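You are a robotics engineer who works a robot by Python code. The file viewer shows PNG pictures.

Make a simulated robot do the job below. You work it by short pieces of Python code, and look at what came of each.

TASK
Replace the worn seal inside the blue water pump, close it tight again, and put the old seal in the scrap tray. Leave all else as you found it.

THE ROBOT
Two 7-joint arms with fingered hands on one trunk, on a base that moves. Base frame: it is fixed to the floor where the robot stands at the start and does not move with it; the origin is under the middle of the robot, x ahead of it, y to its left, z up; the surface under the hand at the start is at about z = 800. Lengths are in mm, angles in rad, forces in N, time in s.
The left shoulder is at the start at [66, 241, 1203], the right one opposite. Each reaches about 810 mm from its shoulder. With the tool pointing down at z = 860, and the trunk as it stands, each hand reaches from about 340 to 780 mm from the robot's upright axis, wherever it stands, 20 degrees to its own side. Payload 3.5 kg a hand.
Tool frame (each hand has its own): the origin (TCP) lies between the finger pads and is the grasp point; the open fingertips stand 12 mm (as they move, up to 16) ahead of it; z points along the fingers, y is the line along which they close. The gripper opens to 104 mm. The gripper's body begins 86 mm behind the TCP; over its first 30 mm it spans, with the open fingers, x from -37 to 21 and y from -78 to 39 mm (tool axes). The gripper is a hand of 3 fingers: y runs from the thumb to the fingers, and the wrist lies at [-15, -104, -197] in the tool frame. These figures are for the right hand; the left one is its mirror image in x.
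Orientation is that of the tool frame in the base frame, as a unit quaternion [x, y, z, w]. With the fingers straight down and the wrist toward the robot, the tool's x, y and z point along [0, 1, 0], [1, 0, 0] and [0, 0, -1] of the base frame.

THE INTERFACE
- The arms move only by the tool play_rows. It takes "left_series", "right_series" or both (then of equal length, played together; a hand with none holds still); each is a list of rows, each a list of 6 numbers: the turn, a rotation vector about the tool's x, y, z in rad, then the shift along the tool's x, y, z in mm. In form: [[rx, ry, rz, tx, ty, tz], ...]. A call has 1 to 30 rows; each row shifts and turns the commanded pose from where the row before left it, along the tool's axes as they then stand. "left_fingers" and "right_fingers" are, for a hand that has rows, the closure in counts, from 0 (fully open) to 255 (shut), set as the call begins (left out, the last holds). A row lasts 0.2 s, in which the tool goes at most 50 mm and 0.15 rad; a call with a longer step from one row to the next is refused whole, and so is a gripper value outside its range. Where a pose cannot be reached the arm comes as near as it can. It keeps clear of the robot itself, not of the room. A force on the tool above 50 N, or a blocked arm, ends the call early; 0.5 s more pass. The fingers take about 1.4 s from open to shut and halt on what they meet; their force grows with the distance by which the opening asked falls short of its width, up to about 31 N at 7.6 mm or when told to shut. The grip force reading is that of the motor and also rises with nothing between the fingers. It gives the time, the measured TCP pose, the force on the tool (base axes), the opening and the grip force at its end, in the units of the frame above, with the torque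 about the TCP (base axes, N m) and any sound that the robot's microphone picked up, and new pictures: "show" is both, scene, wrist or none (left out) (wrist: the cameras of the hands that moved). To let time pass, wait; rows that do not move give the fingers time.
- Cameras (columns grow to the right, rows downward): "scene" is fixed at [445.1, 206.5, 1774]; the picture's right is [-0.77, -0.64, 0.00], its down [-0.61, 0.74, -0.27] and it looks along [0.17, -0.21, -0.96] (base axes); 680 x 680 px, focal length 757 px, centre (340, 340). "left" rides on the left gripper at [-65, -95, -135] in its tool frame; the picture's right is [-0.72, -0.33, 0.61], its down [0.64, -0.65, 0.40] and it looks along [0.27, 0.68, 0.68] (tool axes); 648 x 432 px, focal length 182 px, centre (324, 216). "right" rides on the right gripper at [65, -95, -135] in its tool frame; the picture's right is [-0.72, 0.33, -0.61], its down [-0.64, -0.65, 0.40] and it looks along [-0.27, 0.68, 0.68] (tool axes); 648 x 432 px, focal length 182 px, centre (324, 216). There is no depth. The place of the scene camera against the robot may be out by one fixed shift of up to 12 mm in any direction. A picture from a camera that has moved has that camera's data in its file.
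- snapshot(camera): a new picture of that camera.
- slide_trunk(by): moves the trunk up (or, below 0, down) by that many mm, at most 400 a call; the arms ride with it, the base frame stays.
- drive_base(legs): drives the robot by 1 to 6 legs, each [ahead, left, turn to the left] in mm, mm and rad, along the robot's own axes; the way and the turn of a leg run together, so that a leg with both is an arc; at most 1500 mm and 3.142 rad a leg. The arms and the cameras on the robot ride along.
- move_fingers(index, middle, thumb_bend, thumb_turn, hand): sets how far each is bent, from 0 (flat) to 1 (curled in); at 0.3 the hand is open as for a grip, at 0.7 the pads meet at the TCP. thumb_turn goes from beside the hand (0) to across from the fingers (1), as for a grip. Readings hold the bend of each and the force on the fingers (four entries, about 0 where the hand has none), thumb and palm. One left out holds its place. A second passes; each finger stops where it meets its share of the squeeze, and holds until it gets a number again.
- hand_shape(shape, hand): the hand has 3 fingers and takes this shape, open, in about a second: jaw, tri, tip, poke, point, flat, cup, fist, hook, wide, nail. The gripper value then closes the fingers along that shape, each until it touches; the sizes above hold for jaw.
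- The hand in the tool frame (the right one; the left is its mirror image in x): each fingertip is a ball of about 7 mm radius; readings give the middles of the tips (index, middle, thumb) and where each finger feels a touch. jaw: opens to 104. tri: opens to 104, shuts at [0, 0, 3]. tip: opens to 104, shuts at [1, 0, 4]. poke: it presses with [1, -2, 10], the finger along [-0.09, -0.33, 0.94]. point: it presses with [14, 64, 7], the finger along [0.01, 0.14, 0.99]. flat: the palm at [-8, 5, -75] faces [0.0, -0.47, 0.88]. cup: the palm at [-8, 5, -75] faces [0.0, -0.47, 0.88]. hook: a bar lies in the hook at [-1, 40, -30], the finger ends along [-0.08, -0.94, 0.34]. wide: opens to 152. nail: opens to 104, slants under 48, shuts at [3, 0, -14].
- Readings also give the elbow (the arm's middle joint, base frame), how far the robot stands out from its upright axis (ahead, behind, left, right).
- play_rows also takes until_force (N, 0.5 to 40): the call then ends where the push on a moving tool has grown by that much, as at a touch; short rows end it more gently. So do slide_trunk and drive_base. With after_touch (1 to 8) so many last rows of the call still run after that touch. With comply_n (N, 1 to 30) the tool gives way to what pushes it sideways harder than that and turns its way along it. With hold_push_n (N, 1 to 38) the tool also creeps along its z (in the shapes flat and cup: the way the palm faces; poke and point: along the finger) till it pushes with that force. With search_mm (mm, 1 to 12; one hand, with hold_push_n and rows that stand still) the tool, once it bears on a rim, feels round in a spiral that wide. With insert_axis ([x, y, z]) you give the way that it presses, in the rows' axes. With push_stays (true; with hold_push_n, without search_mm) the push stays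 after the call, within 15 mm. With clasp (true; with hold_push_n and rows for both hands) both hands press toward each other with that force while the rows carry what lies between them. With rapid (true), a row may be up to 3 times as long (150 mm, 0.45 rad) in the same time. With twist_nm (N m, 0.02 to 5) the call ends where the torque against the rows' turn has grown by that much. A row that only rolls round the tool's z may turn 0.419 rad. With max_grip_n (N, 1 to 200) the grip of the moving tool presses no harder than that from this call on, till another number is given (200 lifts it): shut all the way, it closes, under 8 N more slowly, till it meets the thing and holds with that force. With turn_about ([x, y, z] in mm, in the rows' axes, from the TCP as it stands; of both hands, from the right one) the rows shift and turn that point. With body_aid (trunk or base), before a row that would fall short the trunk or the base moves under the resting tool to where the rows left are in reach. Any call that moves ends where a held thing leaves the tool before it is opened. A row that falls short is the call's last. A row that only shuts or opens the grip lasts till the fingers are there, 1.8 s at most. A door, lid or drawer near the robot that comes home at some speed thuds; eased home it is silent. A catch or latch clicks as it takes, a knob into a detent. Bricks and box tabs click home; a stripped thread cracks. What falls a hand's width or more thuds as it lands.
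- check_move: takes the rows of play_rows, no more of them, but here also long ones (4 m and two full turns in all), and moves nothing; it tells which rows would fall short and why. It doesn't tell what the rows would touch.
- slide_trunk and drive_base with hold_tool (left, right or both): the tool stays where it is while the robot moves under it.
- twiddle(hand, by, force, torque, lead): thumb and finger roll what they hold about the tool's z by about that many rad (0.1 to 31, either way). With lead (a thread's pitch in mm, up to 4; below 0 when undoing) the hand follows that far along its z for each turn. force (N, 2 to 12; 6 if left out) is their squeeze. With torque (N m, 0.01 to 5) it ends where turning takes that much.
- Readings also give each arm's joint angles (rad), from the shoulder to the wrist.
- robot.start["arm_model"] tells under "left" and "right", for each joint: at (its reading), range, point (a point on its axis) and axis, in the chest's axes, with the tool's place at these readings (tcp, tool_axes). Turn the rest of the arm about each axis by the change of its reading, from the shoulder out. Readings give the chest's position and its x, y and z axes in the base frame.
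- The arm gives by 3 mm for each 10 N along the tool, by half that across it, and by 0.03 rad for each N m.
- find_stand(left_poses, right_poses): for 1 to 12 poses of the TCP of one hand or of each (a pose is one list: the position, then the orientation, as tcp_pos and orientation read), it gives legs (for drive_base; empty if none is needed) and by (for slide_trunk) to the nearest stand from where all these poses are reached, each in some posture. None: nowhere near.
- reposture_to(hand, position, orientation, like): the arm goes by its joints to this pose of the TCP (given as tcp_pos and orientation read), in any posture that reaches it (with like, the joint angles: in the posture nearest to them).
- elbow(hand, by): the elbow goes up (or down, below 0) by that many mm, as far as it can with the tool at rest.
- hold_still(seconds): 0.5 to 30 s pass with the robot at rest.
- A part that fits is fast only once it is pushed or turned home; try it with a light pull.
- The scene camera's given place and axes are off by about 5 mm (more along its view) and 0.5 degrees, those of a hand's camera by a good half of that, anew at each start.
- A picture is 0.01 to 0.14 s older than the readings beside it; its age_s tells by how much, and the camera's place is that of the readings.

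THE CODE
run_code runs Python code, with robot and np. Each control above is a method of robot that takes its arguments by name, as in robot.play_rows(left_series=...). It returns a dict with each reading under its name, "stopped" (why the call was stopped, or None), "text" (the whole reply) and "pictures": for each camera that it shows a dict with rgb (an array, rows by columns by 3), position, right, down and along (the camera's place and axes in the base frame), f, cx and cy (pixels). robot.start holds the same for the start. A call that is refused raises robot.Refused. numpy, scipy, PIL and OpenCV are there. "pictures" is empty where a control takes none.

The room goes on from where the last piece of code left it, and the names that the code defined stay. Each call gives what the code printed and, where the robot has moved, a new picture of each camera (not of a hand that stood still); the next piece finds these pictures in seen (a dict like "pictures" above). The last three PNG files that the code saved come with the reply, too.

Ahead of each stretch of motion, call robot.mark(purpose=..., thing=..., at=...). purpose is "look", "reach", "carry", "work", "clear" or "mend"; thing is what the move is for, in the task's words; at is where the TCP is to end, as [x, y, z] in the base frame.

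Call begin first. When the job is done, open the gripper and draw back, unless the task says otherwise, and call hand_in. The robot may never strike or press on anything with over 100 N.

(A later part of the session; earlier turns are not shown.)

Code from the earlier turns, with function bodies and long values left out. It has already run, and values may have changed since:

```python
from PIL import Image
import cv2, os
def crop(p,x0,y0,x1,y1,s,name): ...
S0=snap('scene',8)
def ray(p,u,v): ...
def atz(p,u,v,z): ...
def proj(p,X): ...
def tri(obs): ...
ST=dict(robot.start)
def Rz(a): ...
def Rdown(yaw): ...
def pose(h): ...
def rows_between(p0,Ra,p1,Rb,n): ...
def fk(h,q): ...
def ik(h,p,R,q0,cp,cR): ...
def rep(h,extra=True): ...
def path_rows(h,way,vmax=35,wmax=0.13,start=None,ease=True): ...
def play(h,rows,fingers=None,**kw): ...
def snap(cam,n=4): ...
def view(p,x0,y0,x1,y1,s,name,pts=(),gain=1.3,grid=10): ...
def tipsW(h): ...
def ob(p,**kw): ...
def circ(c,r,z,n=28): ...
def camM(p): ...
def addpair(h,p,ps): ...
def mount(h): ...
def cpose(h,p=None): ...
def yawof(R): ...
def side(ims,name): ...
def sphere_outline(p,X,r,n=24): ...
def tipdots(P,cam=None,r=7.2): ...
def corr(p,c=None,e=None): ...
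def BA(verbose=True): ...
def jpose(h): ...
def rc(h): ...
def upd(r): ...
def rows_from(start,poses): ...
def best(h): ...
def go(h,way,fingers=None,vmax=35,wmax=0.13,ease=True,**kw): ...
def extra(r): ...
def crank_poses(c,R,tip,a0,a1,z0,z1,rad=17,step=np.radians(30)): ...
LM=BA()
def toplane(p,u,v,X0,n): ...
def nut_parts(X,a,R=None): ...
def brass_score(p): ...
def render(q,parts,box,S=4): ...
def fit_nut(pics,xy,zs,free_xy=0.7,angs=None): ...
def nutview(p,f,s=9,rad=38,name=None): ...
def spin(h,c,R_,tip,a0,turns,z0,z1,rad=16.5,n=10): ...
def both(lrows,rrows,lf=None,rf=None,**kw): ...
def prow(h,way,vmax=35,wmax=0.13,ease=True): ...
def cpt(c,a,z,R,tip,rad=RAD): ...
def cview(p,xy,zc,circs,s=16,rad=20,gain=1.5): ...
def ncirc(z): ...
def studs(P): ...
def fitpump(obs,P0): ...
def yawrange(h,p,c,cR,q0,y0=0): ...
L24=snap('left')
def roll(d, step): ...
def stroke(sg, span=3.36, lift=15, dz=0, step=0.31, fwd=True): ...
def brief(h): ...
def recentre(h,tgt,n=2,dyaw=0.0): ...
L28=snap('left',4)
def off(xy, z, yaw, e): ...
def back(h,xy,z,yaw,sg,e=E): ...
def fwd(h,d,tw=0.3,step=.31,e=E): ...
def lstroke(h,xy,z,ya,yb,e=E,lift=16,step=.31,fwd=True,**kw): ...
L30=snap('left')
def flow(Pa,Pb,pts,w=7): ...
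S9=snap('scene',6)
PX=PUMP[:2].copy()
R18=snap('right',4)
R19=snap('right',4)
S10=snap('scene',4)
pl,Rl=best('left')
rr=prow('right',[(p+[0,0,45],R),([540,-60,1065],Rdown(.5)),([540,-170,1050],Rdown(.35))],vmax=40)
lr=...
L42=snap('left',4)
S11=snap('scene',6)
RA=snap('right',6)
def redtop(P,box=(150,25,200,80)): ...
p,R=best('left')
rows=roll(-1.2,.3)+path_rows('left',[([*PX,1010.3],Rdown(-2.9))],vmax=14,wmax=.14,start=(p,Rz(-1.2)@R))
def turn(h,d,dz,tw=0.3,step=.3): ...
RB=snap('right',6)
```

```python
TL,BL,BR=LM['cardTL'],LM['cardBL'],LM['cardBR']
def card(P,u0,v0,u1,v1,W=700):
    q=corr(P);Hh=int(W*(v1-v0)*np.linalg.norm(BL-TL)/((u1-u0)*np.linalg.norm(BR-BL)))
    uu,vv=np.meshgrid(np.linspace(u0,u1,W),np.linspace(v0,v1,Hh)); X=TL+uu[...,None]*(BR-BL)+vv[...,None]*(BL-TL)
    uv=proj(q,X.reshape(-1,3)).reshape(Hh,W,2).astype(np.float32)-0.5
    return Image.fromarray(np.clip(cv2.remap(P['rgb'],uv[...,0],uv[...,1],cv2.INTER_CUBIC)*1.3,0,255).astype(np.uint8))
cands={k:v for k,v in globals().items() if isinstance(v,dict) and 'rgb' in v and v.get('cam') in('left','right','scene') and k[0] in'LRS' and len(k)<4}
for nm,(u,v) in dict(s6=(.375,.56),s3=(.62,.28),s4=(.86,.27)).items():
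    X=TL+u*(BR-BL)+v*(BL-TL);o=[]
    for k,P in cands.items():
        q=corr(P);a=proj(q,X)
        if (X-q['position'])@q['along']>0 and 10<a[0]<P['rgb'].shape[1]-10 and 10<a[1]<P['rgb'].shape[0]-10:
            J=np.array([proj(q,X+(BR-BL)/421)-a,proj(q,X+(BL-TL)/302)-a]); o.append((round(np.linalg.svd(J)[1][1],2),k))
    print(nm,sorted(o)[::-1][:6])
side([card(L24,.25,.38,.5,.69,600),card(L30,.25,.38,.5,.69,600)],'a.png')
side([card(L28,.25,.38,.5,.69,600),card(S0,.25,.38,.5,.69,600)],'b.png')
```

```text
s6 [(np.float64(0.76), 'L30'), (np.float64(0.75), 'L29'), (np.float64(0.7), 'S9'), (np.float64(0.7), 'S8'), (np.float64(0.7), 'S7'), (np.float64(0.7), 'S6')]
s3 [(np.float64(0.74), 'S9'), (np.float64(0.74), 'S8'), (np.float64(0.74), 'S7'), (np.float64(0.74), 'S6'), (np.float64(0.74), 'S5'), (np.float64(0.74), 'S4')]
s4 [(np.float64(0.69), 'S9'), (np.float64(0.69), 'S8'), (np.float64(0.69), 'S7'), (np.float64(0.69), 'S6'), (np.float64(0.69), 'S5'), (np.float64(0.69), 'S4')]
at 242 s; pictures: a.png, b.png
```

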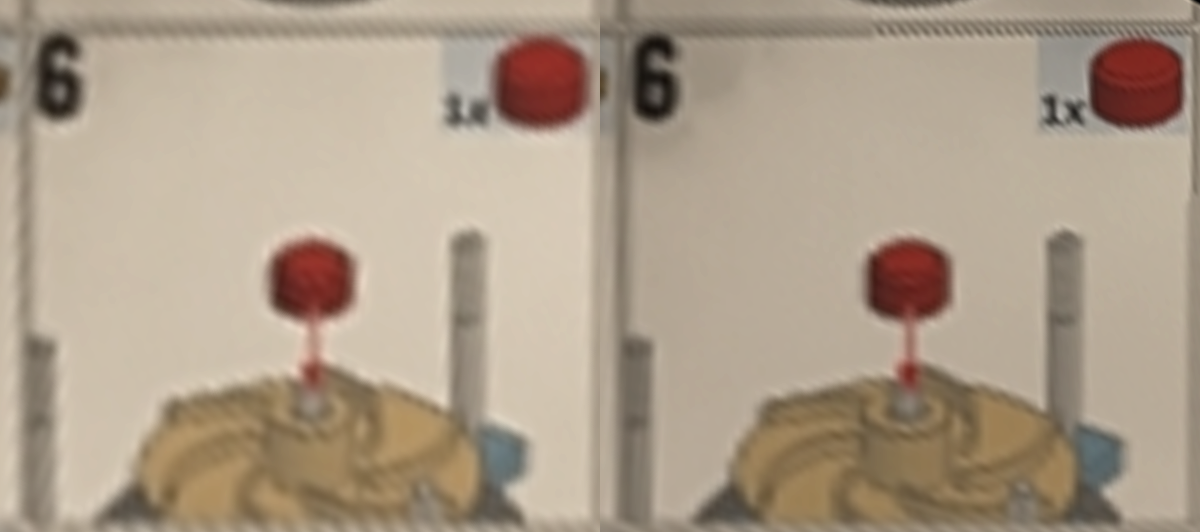

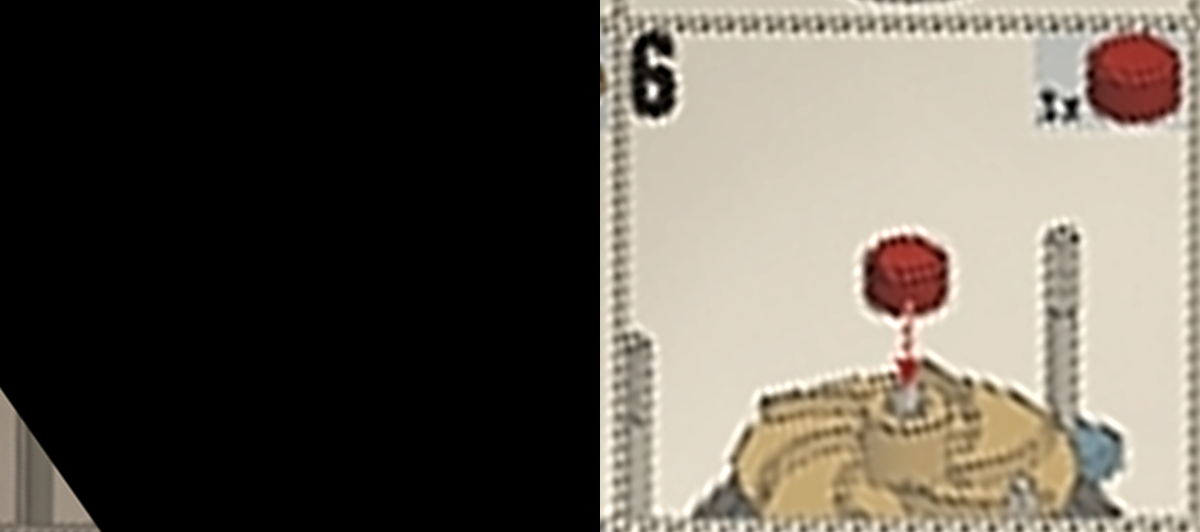

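```python
robot.mark(purpose='reach',thing='red cap',at=[*map(float,PX),1010.5])
p,R=best('left')
rows=rows_between(p,R,np.array([*PX,1010.5]),Rdown(yawof(R)-.14),1)+roll(-0.3-(yawof(R)-.14),.415)
r=play('left',rows,fingers=178); brief('left')
p,R=best('left'); d=np.array([*PX,1010.3])-p; print(d)
r=play('left',[[0,0,0,*map(float,R.T@d)],[0]*6,[0]*6],fingers=255,max_grip_n=14); brief('left'); print(ST['left_finger_force'])
L44=snap('left',3); RB=snap('right',4)
robot.mark(purpose='work',thing='red cap',at=[*map(float,PX),1030])
r=play('left',[[0,0,0,0,0,-1.5]]*4+[[0]*6],until_force=14); brief('left'); print(ST['left_finger_force'])
RC=snap('right',4); L45=snap('left',3)
side([view(P,140,15,210,95,9,None,gain=1.2) for P in(RB,RC)],'a.png')
```

```text
t=243.9 p=[ 558.3  111.  1012.3] yaw=-0.30 F=[-0.1, -1.1, -1.0] Tz=-0.02 ff=[0.0, 0.0, 0.0, 0.1, 0.1, 0.1] tips=[[-0.7, 23.7, 4.6], [-0.2, -24.2, 3.2]] touch=None q=[2.182, 0.627, -2.133, 2.096, 1.1, -0.918, 1.381] stop=None
[ 3.7  2.3 -2. ]
t=245.0 p=[ 562.4  113.2 1009.3] yaw=-0.29 F=[-0.9, 0.0, -0.4] Tz=0.03 ff=[1.2, 0.1, 0.0, 0.0, 1.5, 0.0] tips=[[-1.0, 15.5, 4.4], [0.2, -17.8, 2.8]] touch=[[0.3, 8.9, 4.3], None, [-1.0, -12.9, 2.7]] q=[2.173, 0.63, -2.136, 2.08, 1.1, -0.909, 1.37] stop=None
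9.6
t=246.3 p=[ 563.1  114.1 1015.7] yaw=-0.29 F=[-0.2, -0.1, -0.2] Tz=0.03 ff=[12.8, 0.0, 0.1, 0.0, 12.8, 0.1] tips=[[-0.9, 14.1, 3.9], [-0.6, -16.3, 3.3]] touch=[[0.0, 11.0, 2.2], None, [-1.0, -10.8, 1.7]] q=[2.185, 0.634, -2.129, 2.08, 1.121, -0.915, 1.358] stop=None
    ['heard: pop']
13.9
at 246 s; pictures: scene, left, a.png
```

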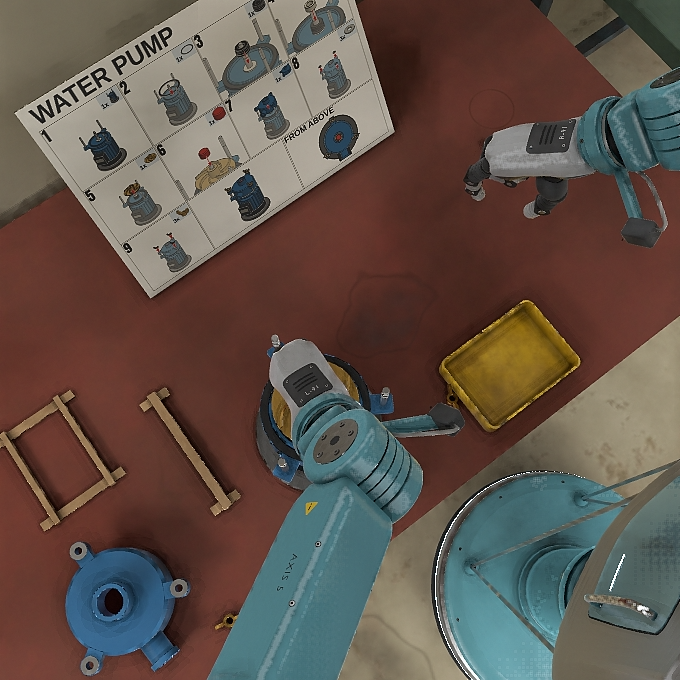

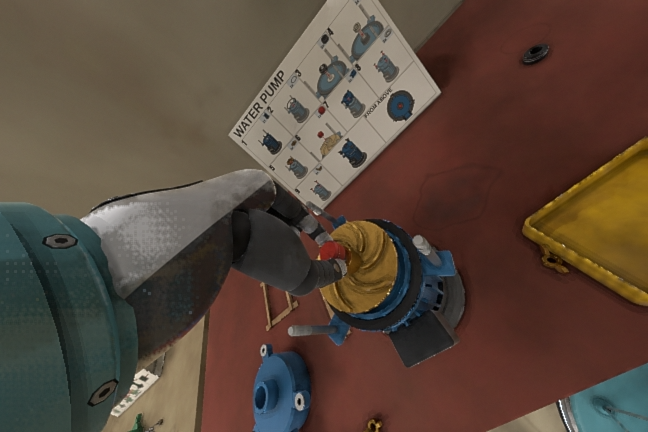

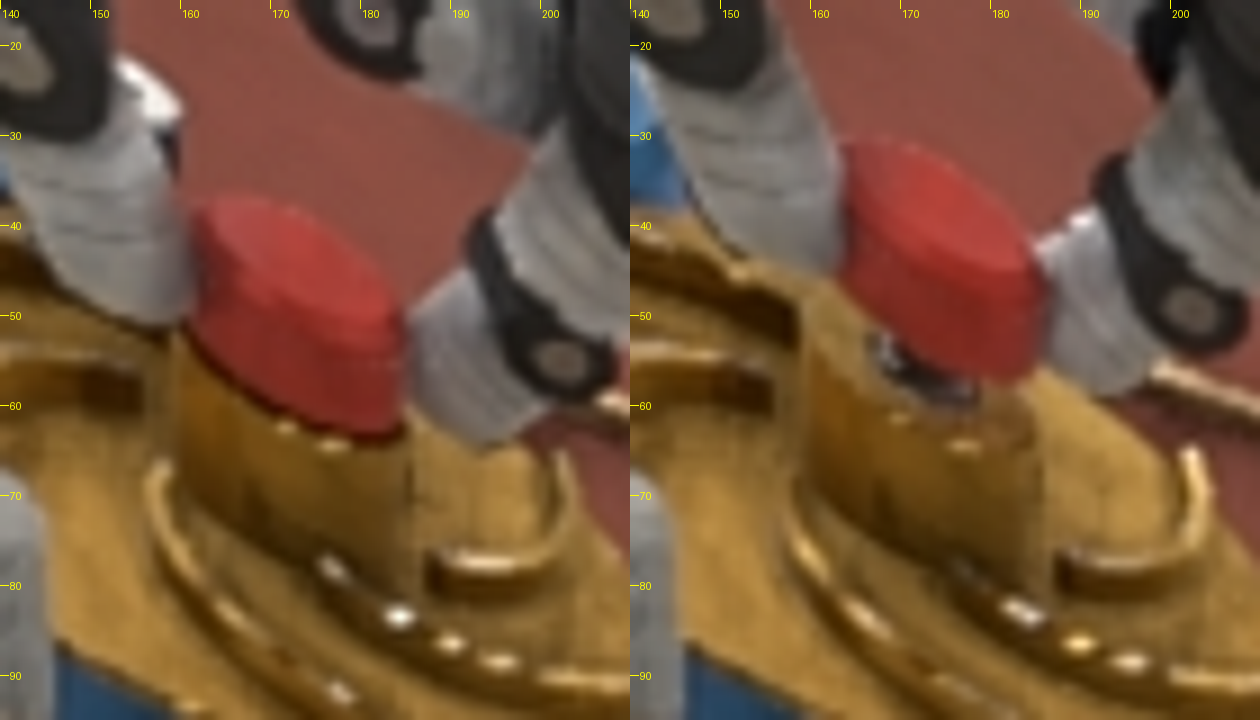

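```python
CAP_SEAT=(np.array([562.5,113.4,1009.3]),Rdown(-.29))
robot.mark(purpose='carry',thing='red cap',at=[555,265,1050])
p,R=best('left')
r=go('left',[(p+[0,0,14],R),(p+[0,8,36],R),([555,265,1050],Rdown(-.9))],vmax=30,max_grip_n=9); brief('left')
L46=snap('left',6);RD=snap('right',6);S12=snap('scene',6)
cs=[(11.5,1000,'lime'),(11.5,982,'cyan'),(4,1007,'red'),(46,982,'cyan'),(46,987,'red')]
cview(RD,PX,990,cs,s=10,rad=62,gain=1.2).save('a.png'); cview(L46,PX,990,cs,s=12,rad=48,gain=1.2).save('b.png'); cview(S12,PX,990,[],s=11,rad=50,gain=1.3).save('c.png')
```

```text
t=248.4 p=[ 556.   265.3 1050.8] yaw=-0.91 F=[-0.6, -0.1, 0.5] Tz=0.01 ff=[8.0, 0.0, 0.0, 0.1, 8.0, 0.0] tips=[[0.4, 15.8, 4.3], [-0.1, -15.1, 2.7]] touch=[[-0.1, 11.5, 3.0], None, [-0.3, -10.6, 1.4]] q=[2.217, 1.155, -2.079, 1.878, 1.953, -0.862, -0.323] stop=None
at 248 s; pictures: scene, left, a.png, b.png, c.png
```

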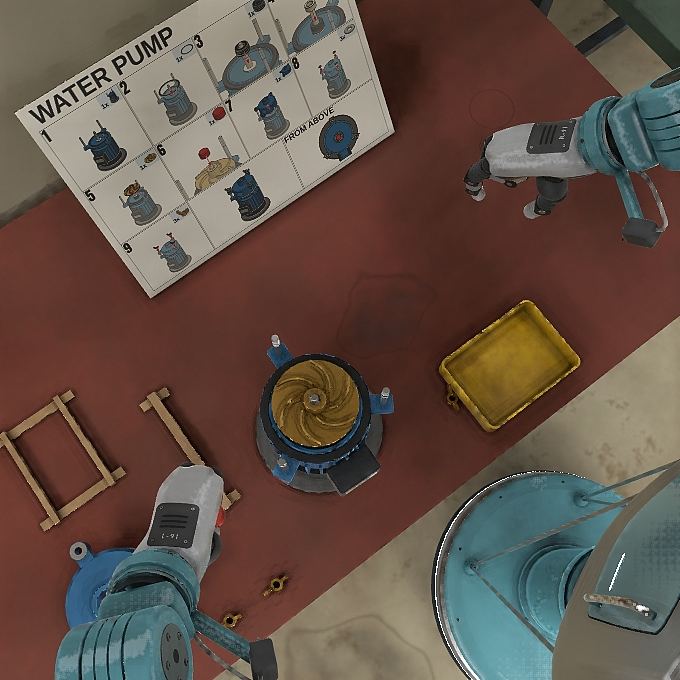

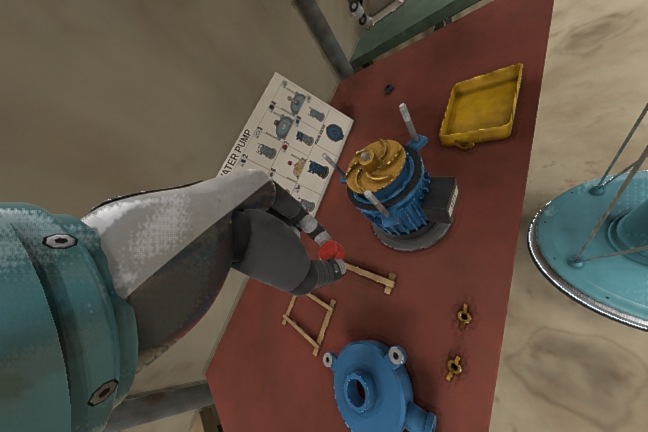

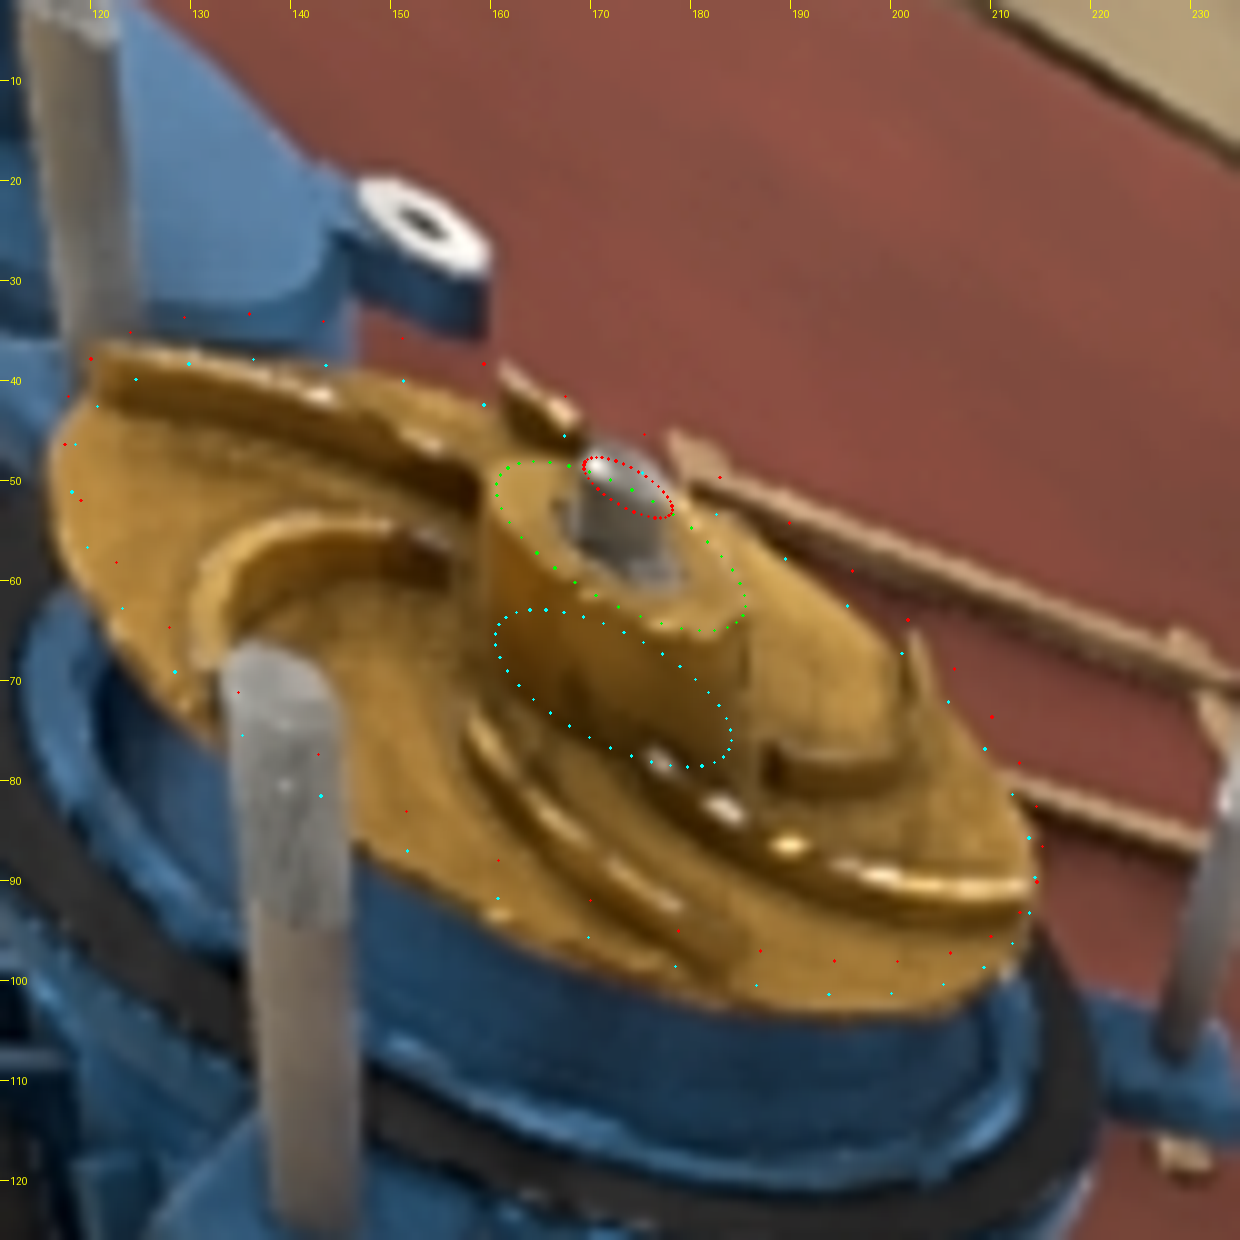

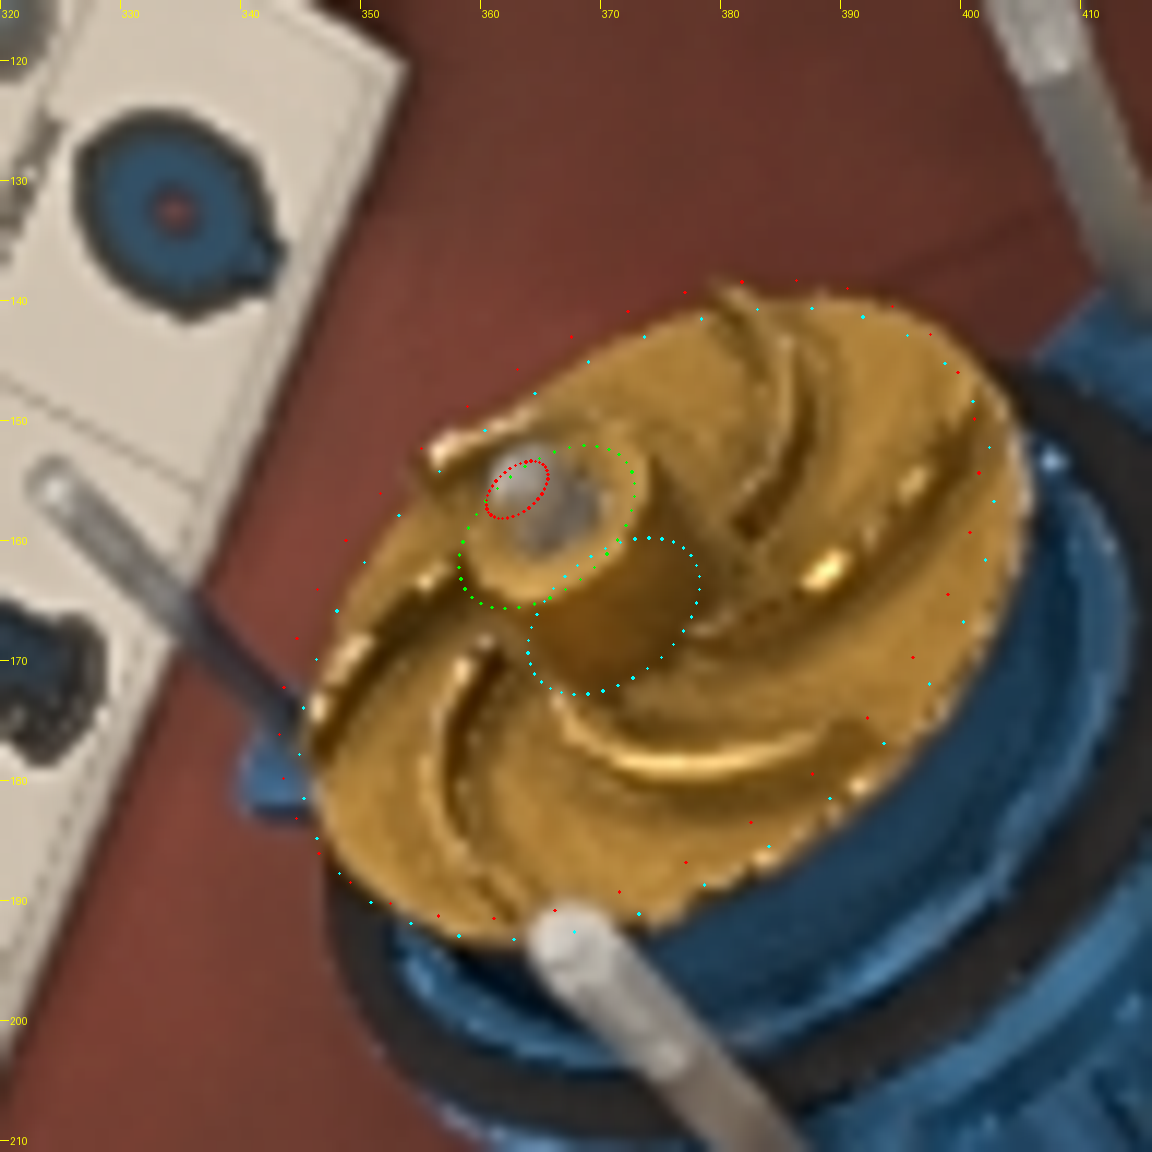

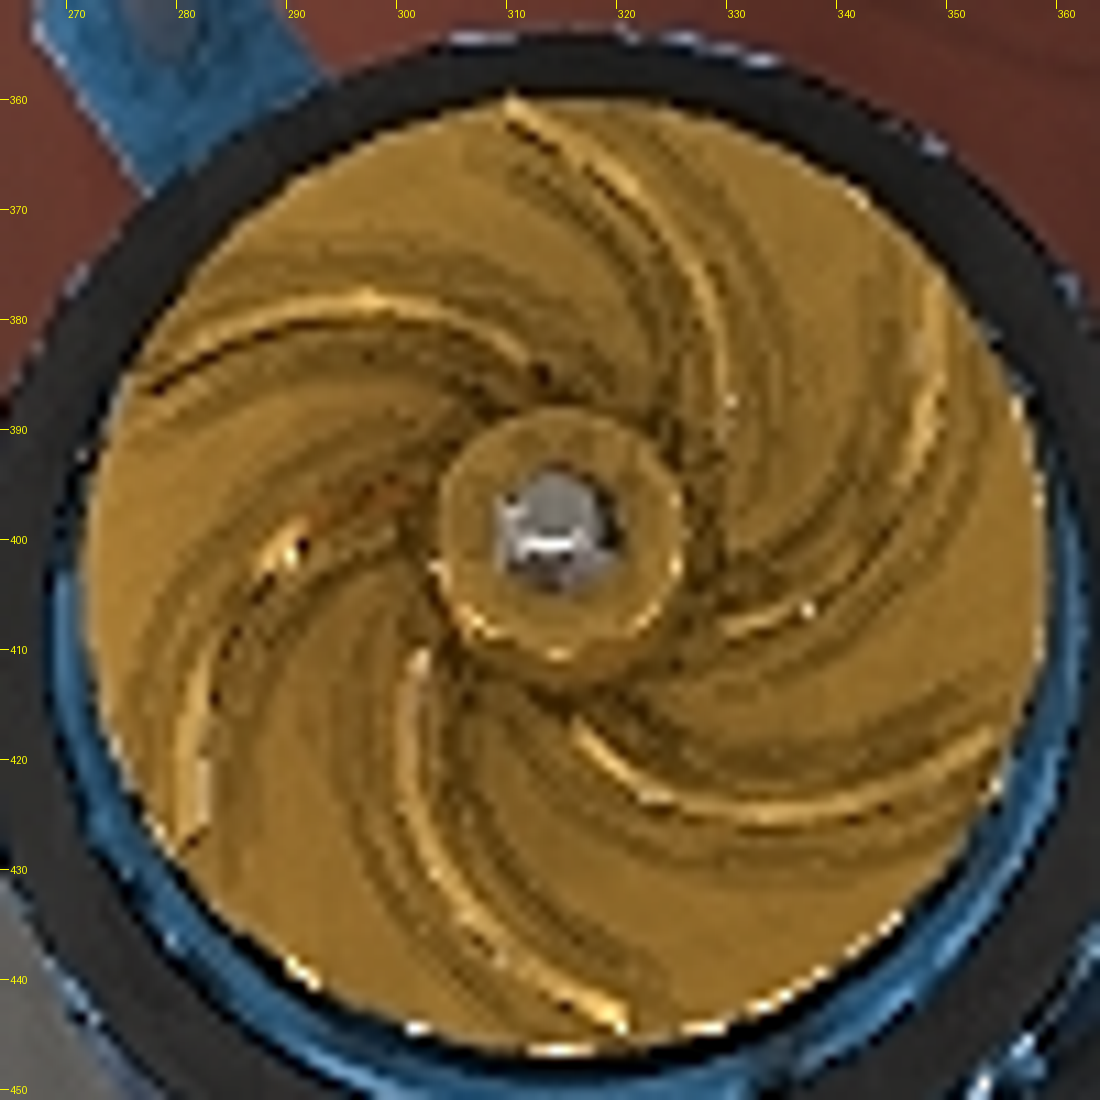

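```python
Rr=Rdown(.35)
robot.mark(purpose='reach',thing='impeller',at=[*map(float,PX),999.8])
r=go('right',[([555,20,1062],Rr),([*PX,1040],Rr),([*PX,1020],Rr)],fingers=160,vmax=40); brief('right')
r=go('right',[([*PX,999.8],Rr)],vmax=10); brief('right')
R20=snap('right',3)
r=play('right',[[0]*6]*4,fingers=255,max_grip_n=9); brief('right')
R21=snap('right',4); IMP_SEAT=best('right'); L47=snap('left',4)
side([view(corr(R21),260,205,370,315,7,None,gain=1.1),view(L47,325,115,415,205,8,None)],'a.png')
```

```text
t=250.5 p=[ 564.2  113.7 1020.8] yaw=0.35 F=[0.6, -0.5, 0.0] Tz=-0.01 ff=[0.1, 0.0, 0.1, 0.1, 0.1, 0.0] tips=[[0.2, 26.2, 4.3], [0.3, -27.8, 2.7]] touch=None q=[1.895, -0.009, -1.763, 1.553, -2.002, 1.183, -1.775] stop=None
t=251.7 p=[561.7 112.4 998.3] yaw=0.35 F=[-0.2, 0.8, 0.6] Tz=-0.01 ff=[0.0, 0.0, 0.1, 0.0, 0.1, 0.0] tips=[[0.2, 26.2, 4.3], [0.3, -27.8, 2.7]] touch=None q=[1.862, -0.012, -1.798, 1.569, -2.053, 1.164, -1.744] stop=None
t=253.8 p=[562.  112.4 998.2] yaw=0.35 F=[0.3, 0.5, 0.3] Tz=-0.02 ff=[8.3, 0.0, 0.1, 0.0, 7.5, 0.1] tips=[[-0.2, 15.9, 4.7], [-0.8, -17.1, 2.3]] touch=[[0.8, 11.6, 4.6], None, [1.1, -12.7, 3.0]] q=[1.862, -0.012, -1.798, 1.569, -2.054, 1.164, -1.744] stop=None
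at 254 s; pictures: scene, right, a.png
```

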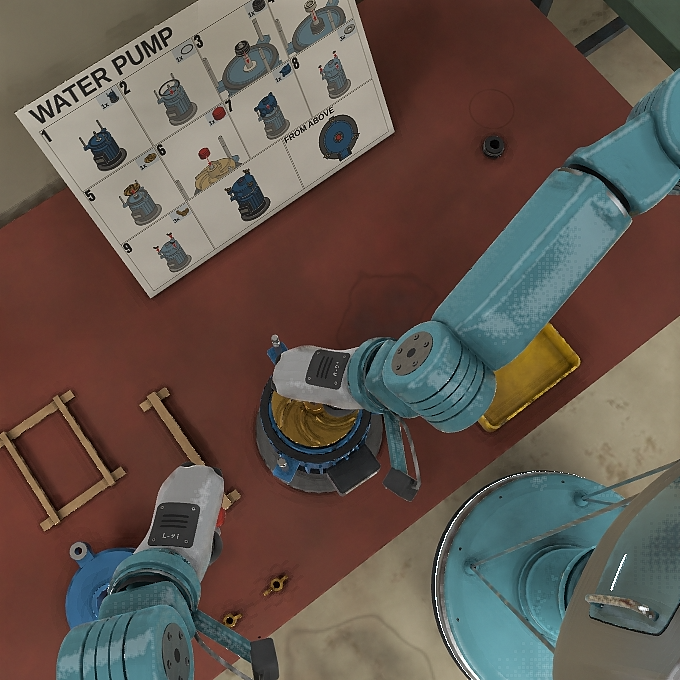

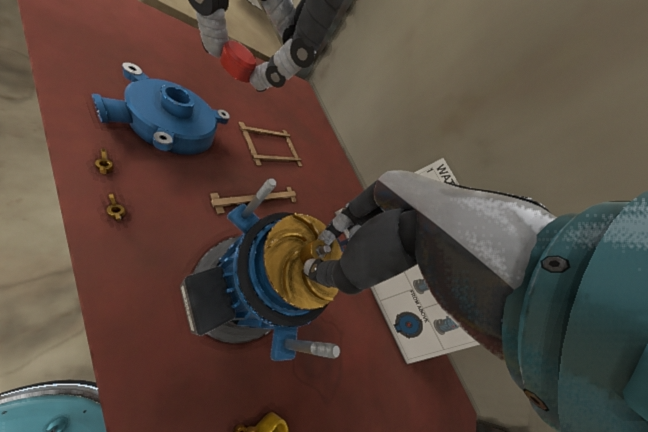

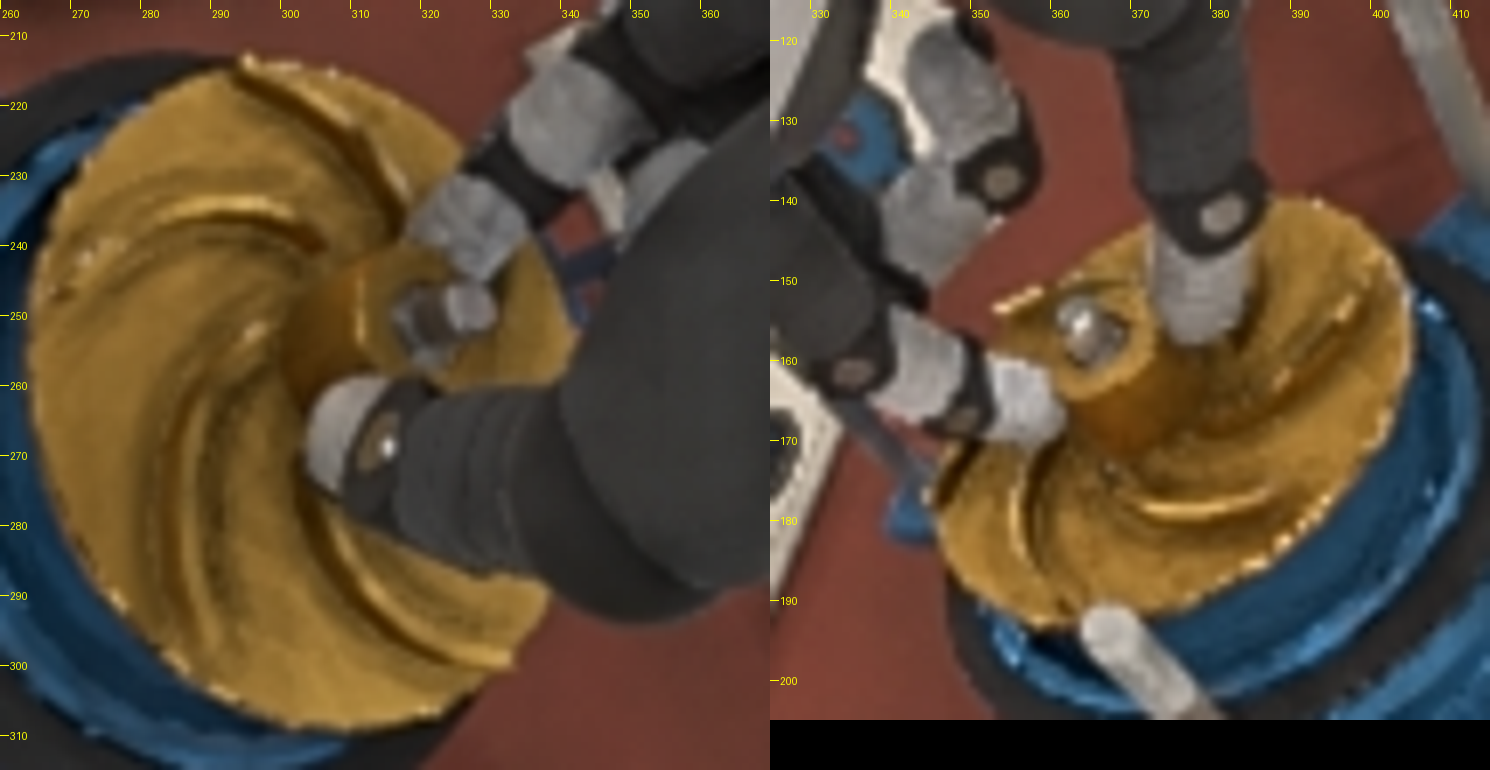

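```python
robot.mark(purpose='carry',thing='impeller',at=[640,-90,819])
r=play('right',[[0,0,0,0,0,-2]]*2+[[0,0,0,0,0,-4]]*4,until_force=7); brief('right')
R22=snap('right',3); L48=snap('left',3)
print(flow(R21,R22,[(296,215),(290,236),(312,252),(329,298),(288,285)]))
side([view(corr(R22),260,205,370,315,7,None,gain=1.1),view(L48,320,110,415,205,8,None)],'a.png')
```

```text
t=255.3 p=[ 562.1  112.4 1019.1] yaw=0.36 F=[1.7, 0.3, -3.1] Tz=-0.02 ff=[8.7, 0.1, 0.0, 0.1, 7.1, 0.0] tips=[[-0.5, 16.7, 3.5], [-0.8, -17.1, 2.3]] touch=[[0.1, 12.1, 4.3], None, [0.9, -11.7, 3.2]] q=[1.897, -0.005, -1.768, 1.573, -2.014, 1.185, -1.768] stop=None
[(0.0, 0.0, 0.89), (-0.33, 0.0, 0.99), (-0.33, 0.17, 0.54), (-0.5, 0.0, 0.96), (-0.5, -0.83, 0.95)]
at 255 s; pictures: scene, right, a.png
```

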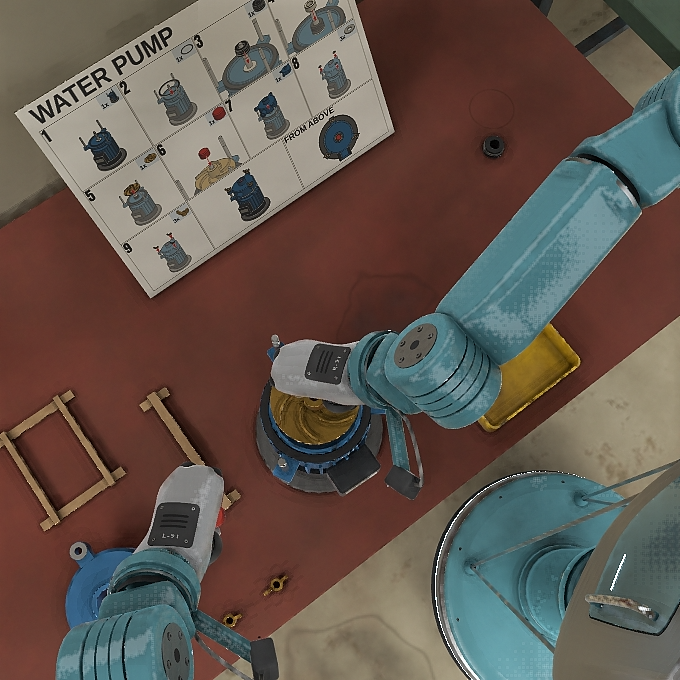

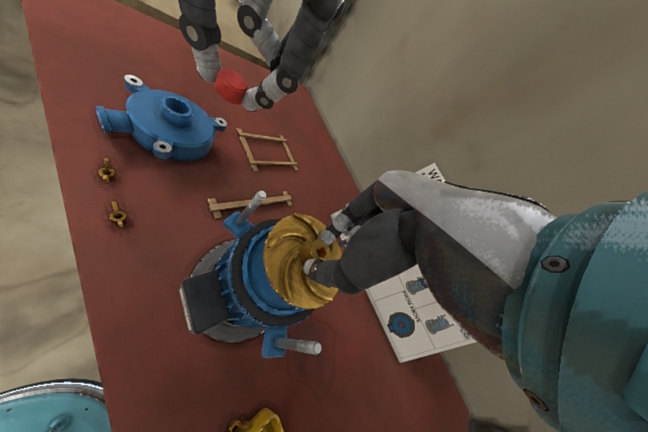

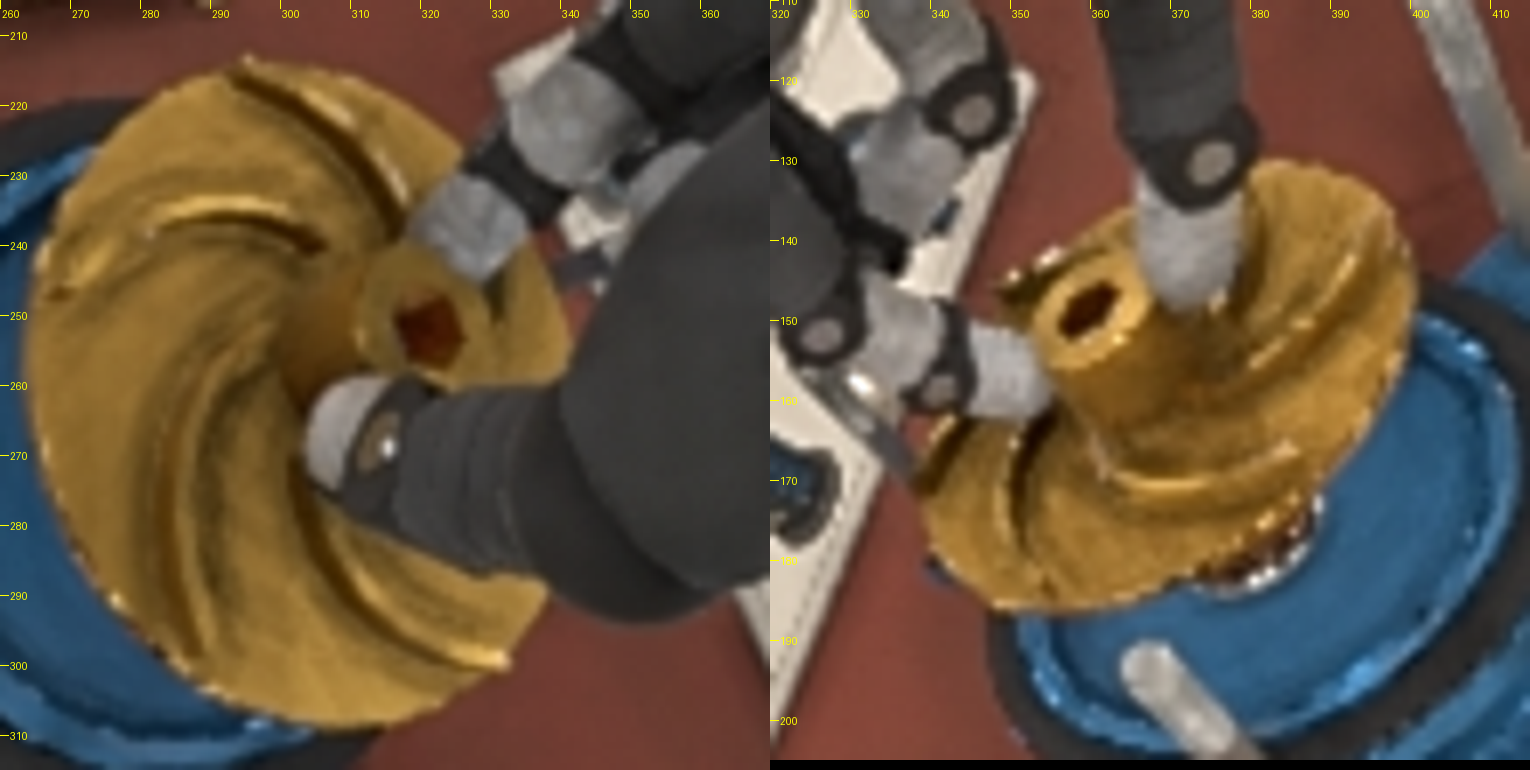

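```python
p,Ri=best('right')
r=go('right',[(p+[0,0,25],Ri),(p+[2,-8,42],Ri),([600,0,1055],Ri),([635,-75,960],Ri),([640,-90,850],Ri)],vmax=32); brief('right')
R23=snap('right',3); L49=snap('left',6); S13=snap('scene',6)
cs=[(4,1007.5,'red'),(11,980,'lime'),(11,970,'cyan'),(13.5,956,'red')]
side([cview(L49,PX,980,cs,s=16,rad=24,gain=1.3),cview(S13,PX,980,[],s=16,rad=24,gain=1.4)],'a.png')
view(corr(R23),250,195,380,325,7,'b.png',gain=1.1)
```

```text
t=258.5 p=[638.  -90.2 850. ] yaw=0.36 F=[0.1, 0.6, -2.6] Tz=0.03 ff=[7.6, 0.1, 0.0, 0.0, 7.6, 0.0] tips=[[0.8, 16.0, 4.1], [0.8, -17.9, 2.8]] touch=[[0.4, 12.7, 3.5], None, [0.7, -11.7, 3.1]] q=[1.553, 0.485, -1.911, 1.56, -2.342, 0.78, -1.998] stop=None
at 259 s; pictures: scene, right, a.png, b.png
```

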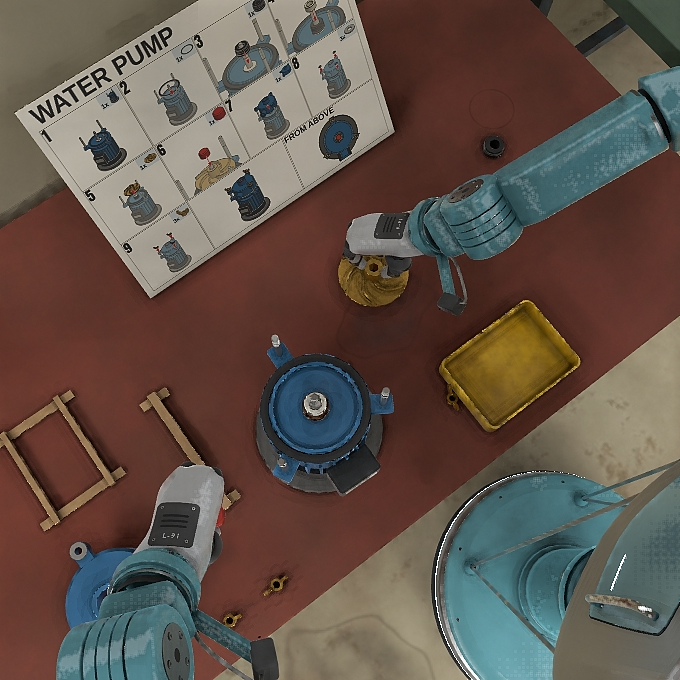

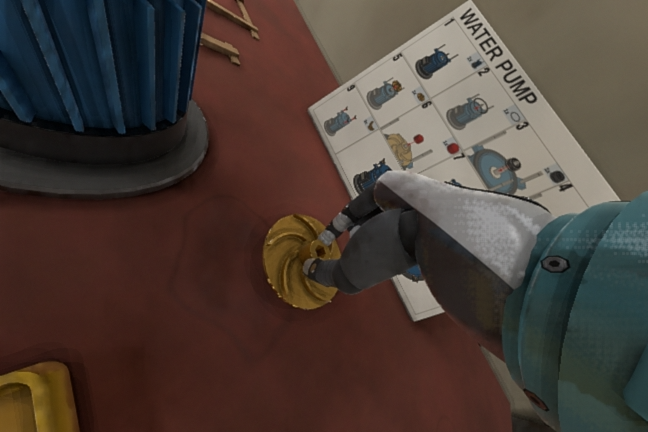

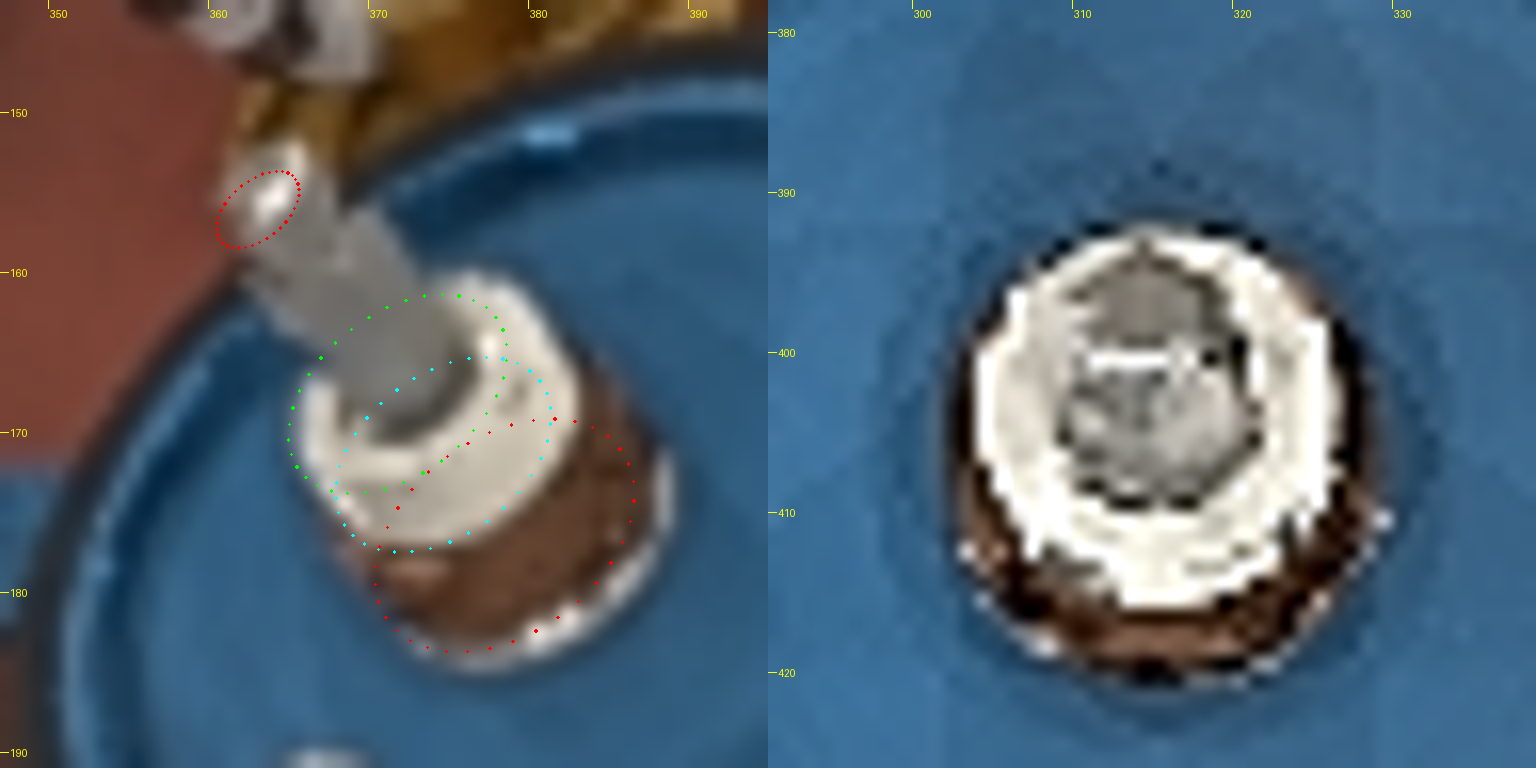

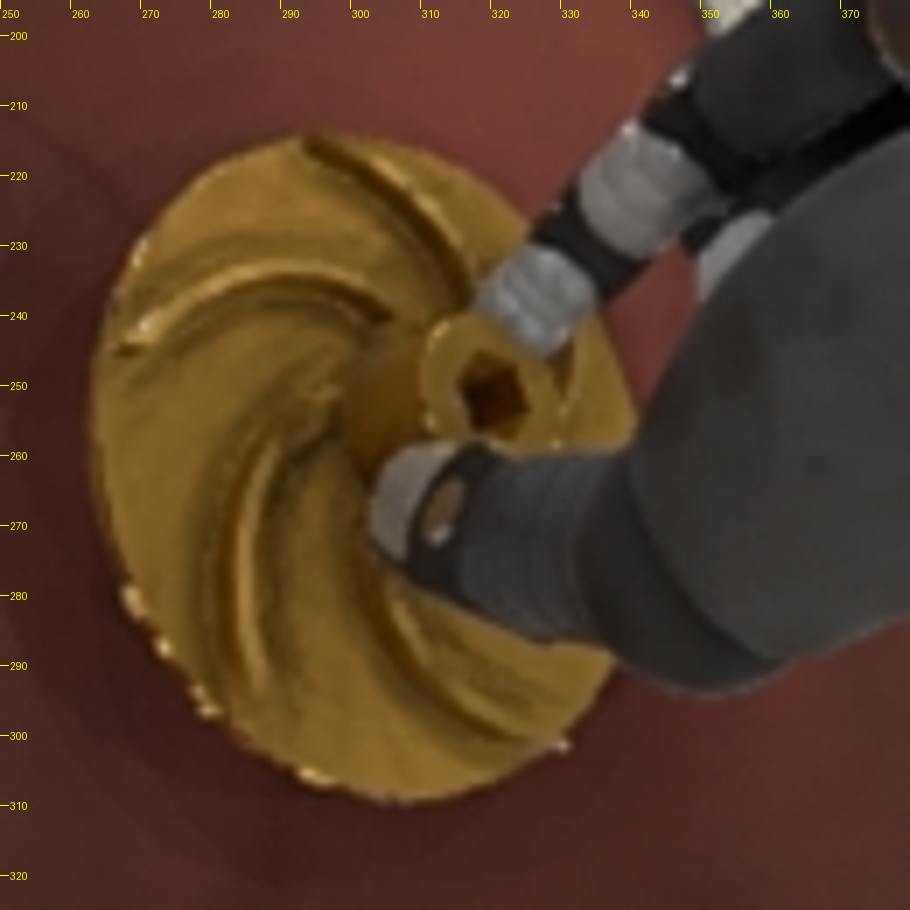

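```python
r=play('right',[[0,0,0,0,0,10],[0,0,0,0,0,9],[0,0,0,0,0,4]]); 
r=play('right',[[0,0,0,0,0,2.5]]*7,until_force=2.5); brief('right')
IMP_DOWN=best('right'); R24=snap('right',3)
robot.mark(purpose='clear',thing='impeller',at=[638,-90,860])
r=play('right',[[0]*6]*2,fingers=160); brief('right')
R25=snap('right',4); print(flow(R24,R25,[(296,217),(290,236),(312,252),(329,298),(288,285)]))
robot.mark(purpose='reach',thing='spacer',at=[*map(float,PX),977.5])
p,R=best('right')
r=go('right',[(p+[0,0,40],R),([625,-50,990],Rr),([595,20,1045],Rr),([*PX,1045],Rr),([*PX,1025],Rr)],vmax=40); brief('right')
R26=snap('right',6); S14=snap('scene',4)
cs=[(4,1007.5,'red'),(12,980,'lime'),(12,968,'cyan'),(14,954,'red')]
side([cview(R26,PX,980,cs,s=13,rad=30,gain=1.2),view(R25,250,195,380,325,6,None,gain=1.2)],'a.png')
```

```text
t=260.7 p=[638.8 -90.  822.4] yaw=0.36 F=[-0.4, 0.2, -0.9] Tz=0.02 ff=[8.2, 0.0, 0.0, 0.0, 8.4, 0.1] tips=[[0.8, 16.0, 4.1], [0.8, -17.9, 2.8]] touch=[[0.1, 11.5, 3.8], None, [1.1, -11.4, 2.6]] q=[1.492, 0.463, -1.916, 1.501, -2.398, 0.742, -1.981] stop=stopped in row 4 (right hand): the force on the tool changed by as much as was asked; the commanded pose now lies on the row's line, as far along as the tool got
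    ["stopped in row 4 (right hand): the force on the tool changed by as much as was asked; the commanded pose now lies on the row's line, as far along as the tool got"]
t=262.3 p=[638.9 -89.8 822.4] yaw=0.36 F=[-0.5, 0.1, 0.2] Tz=-0.02 ff=[0.1, 0.1, 0.0, 0.1, 0.1, 0.0] tips=[[-0.4, 26.3, 4.3], [0.4, -26.9, 2.7]] touch=None q=[1.492, 0.461, -1.916, 1.499, -2.398, 0.742, -1.981] stop=None
[(0.0, -0.17, 0.97), (-0.17, 0.0, 0.99), (0.0, -0.17, 0.85), (-7.0, 6.67, 0.6), (-0.17, -0.5, 0.96)]
t=265.0 p=[ 561.8  112.8 1025. ] yaw=0.35 F=[-0.7, 0.4, -1.1] Tz=-0.02 ff=[0.1, 0.1, 0.0, 0.0, 0.0, 0.1] tips=[[-0.4, 26.3, 4.3], [0.4, -26.9, 2.7]] touch=None q=[1.866, -0.005, -1.726, 1.555, -2.021, 1.222, -1.792] stop=None
at 265 s; pictures: scene, right, a.png
```

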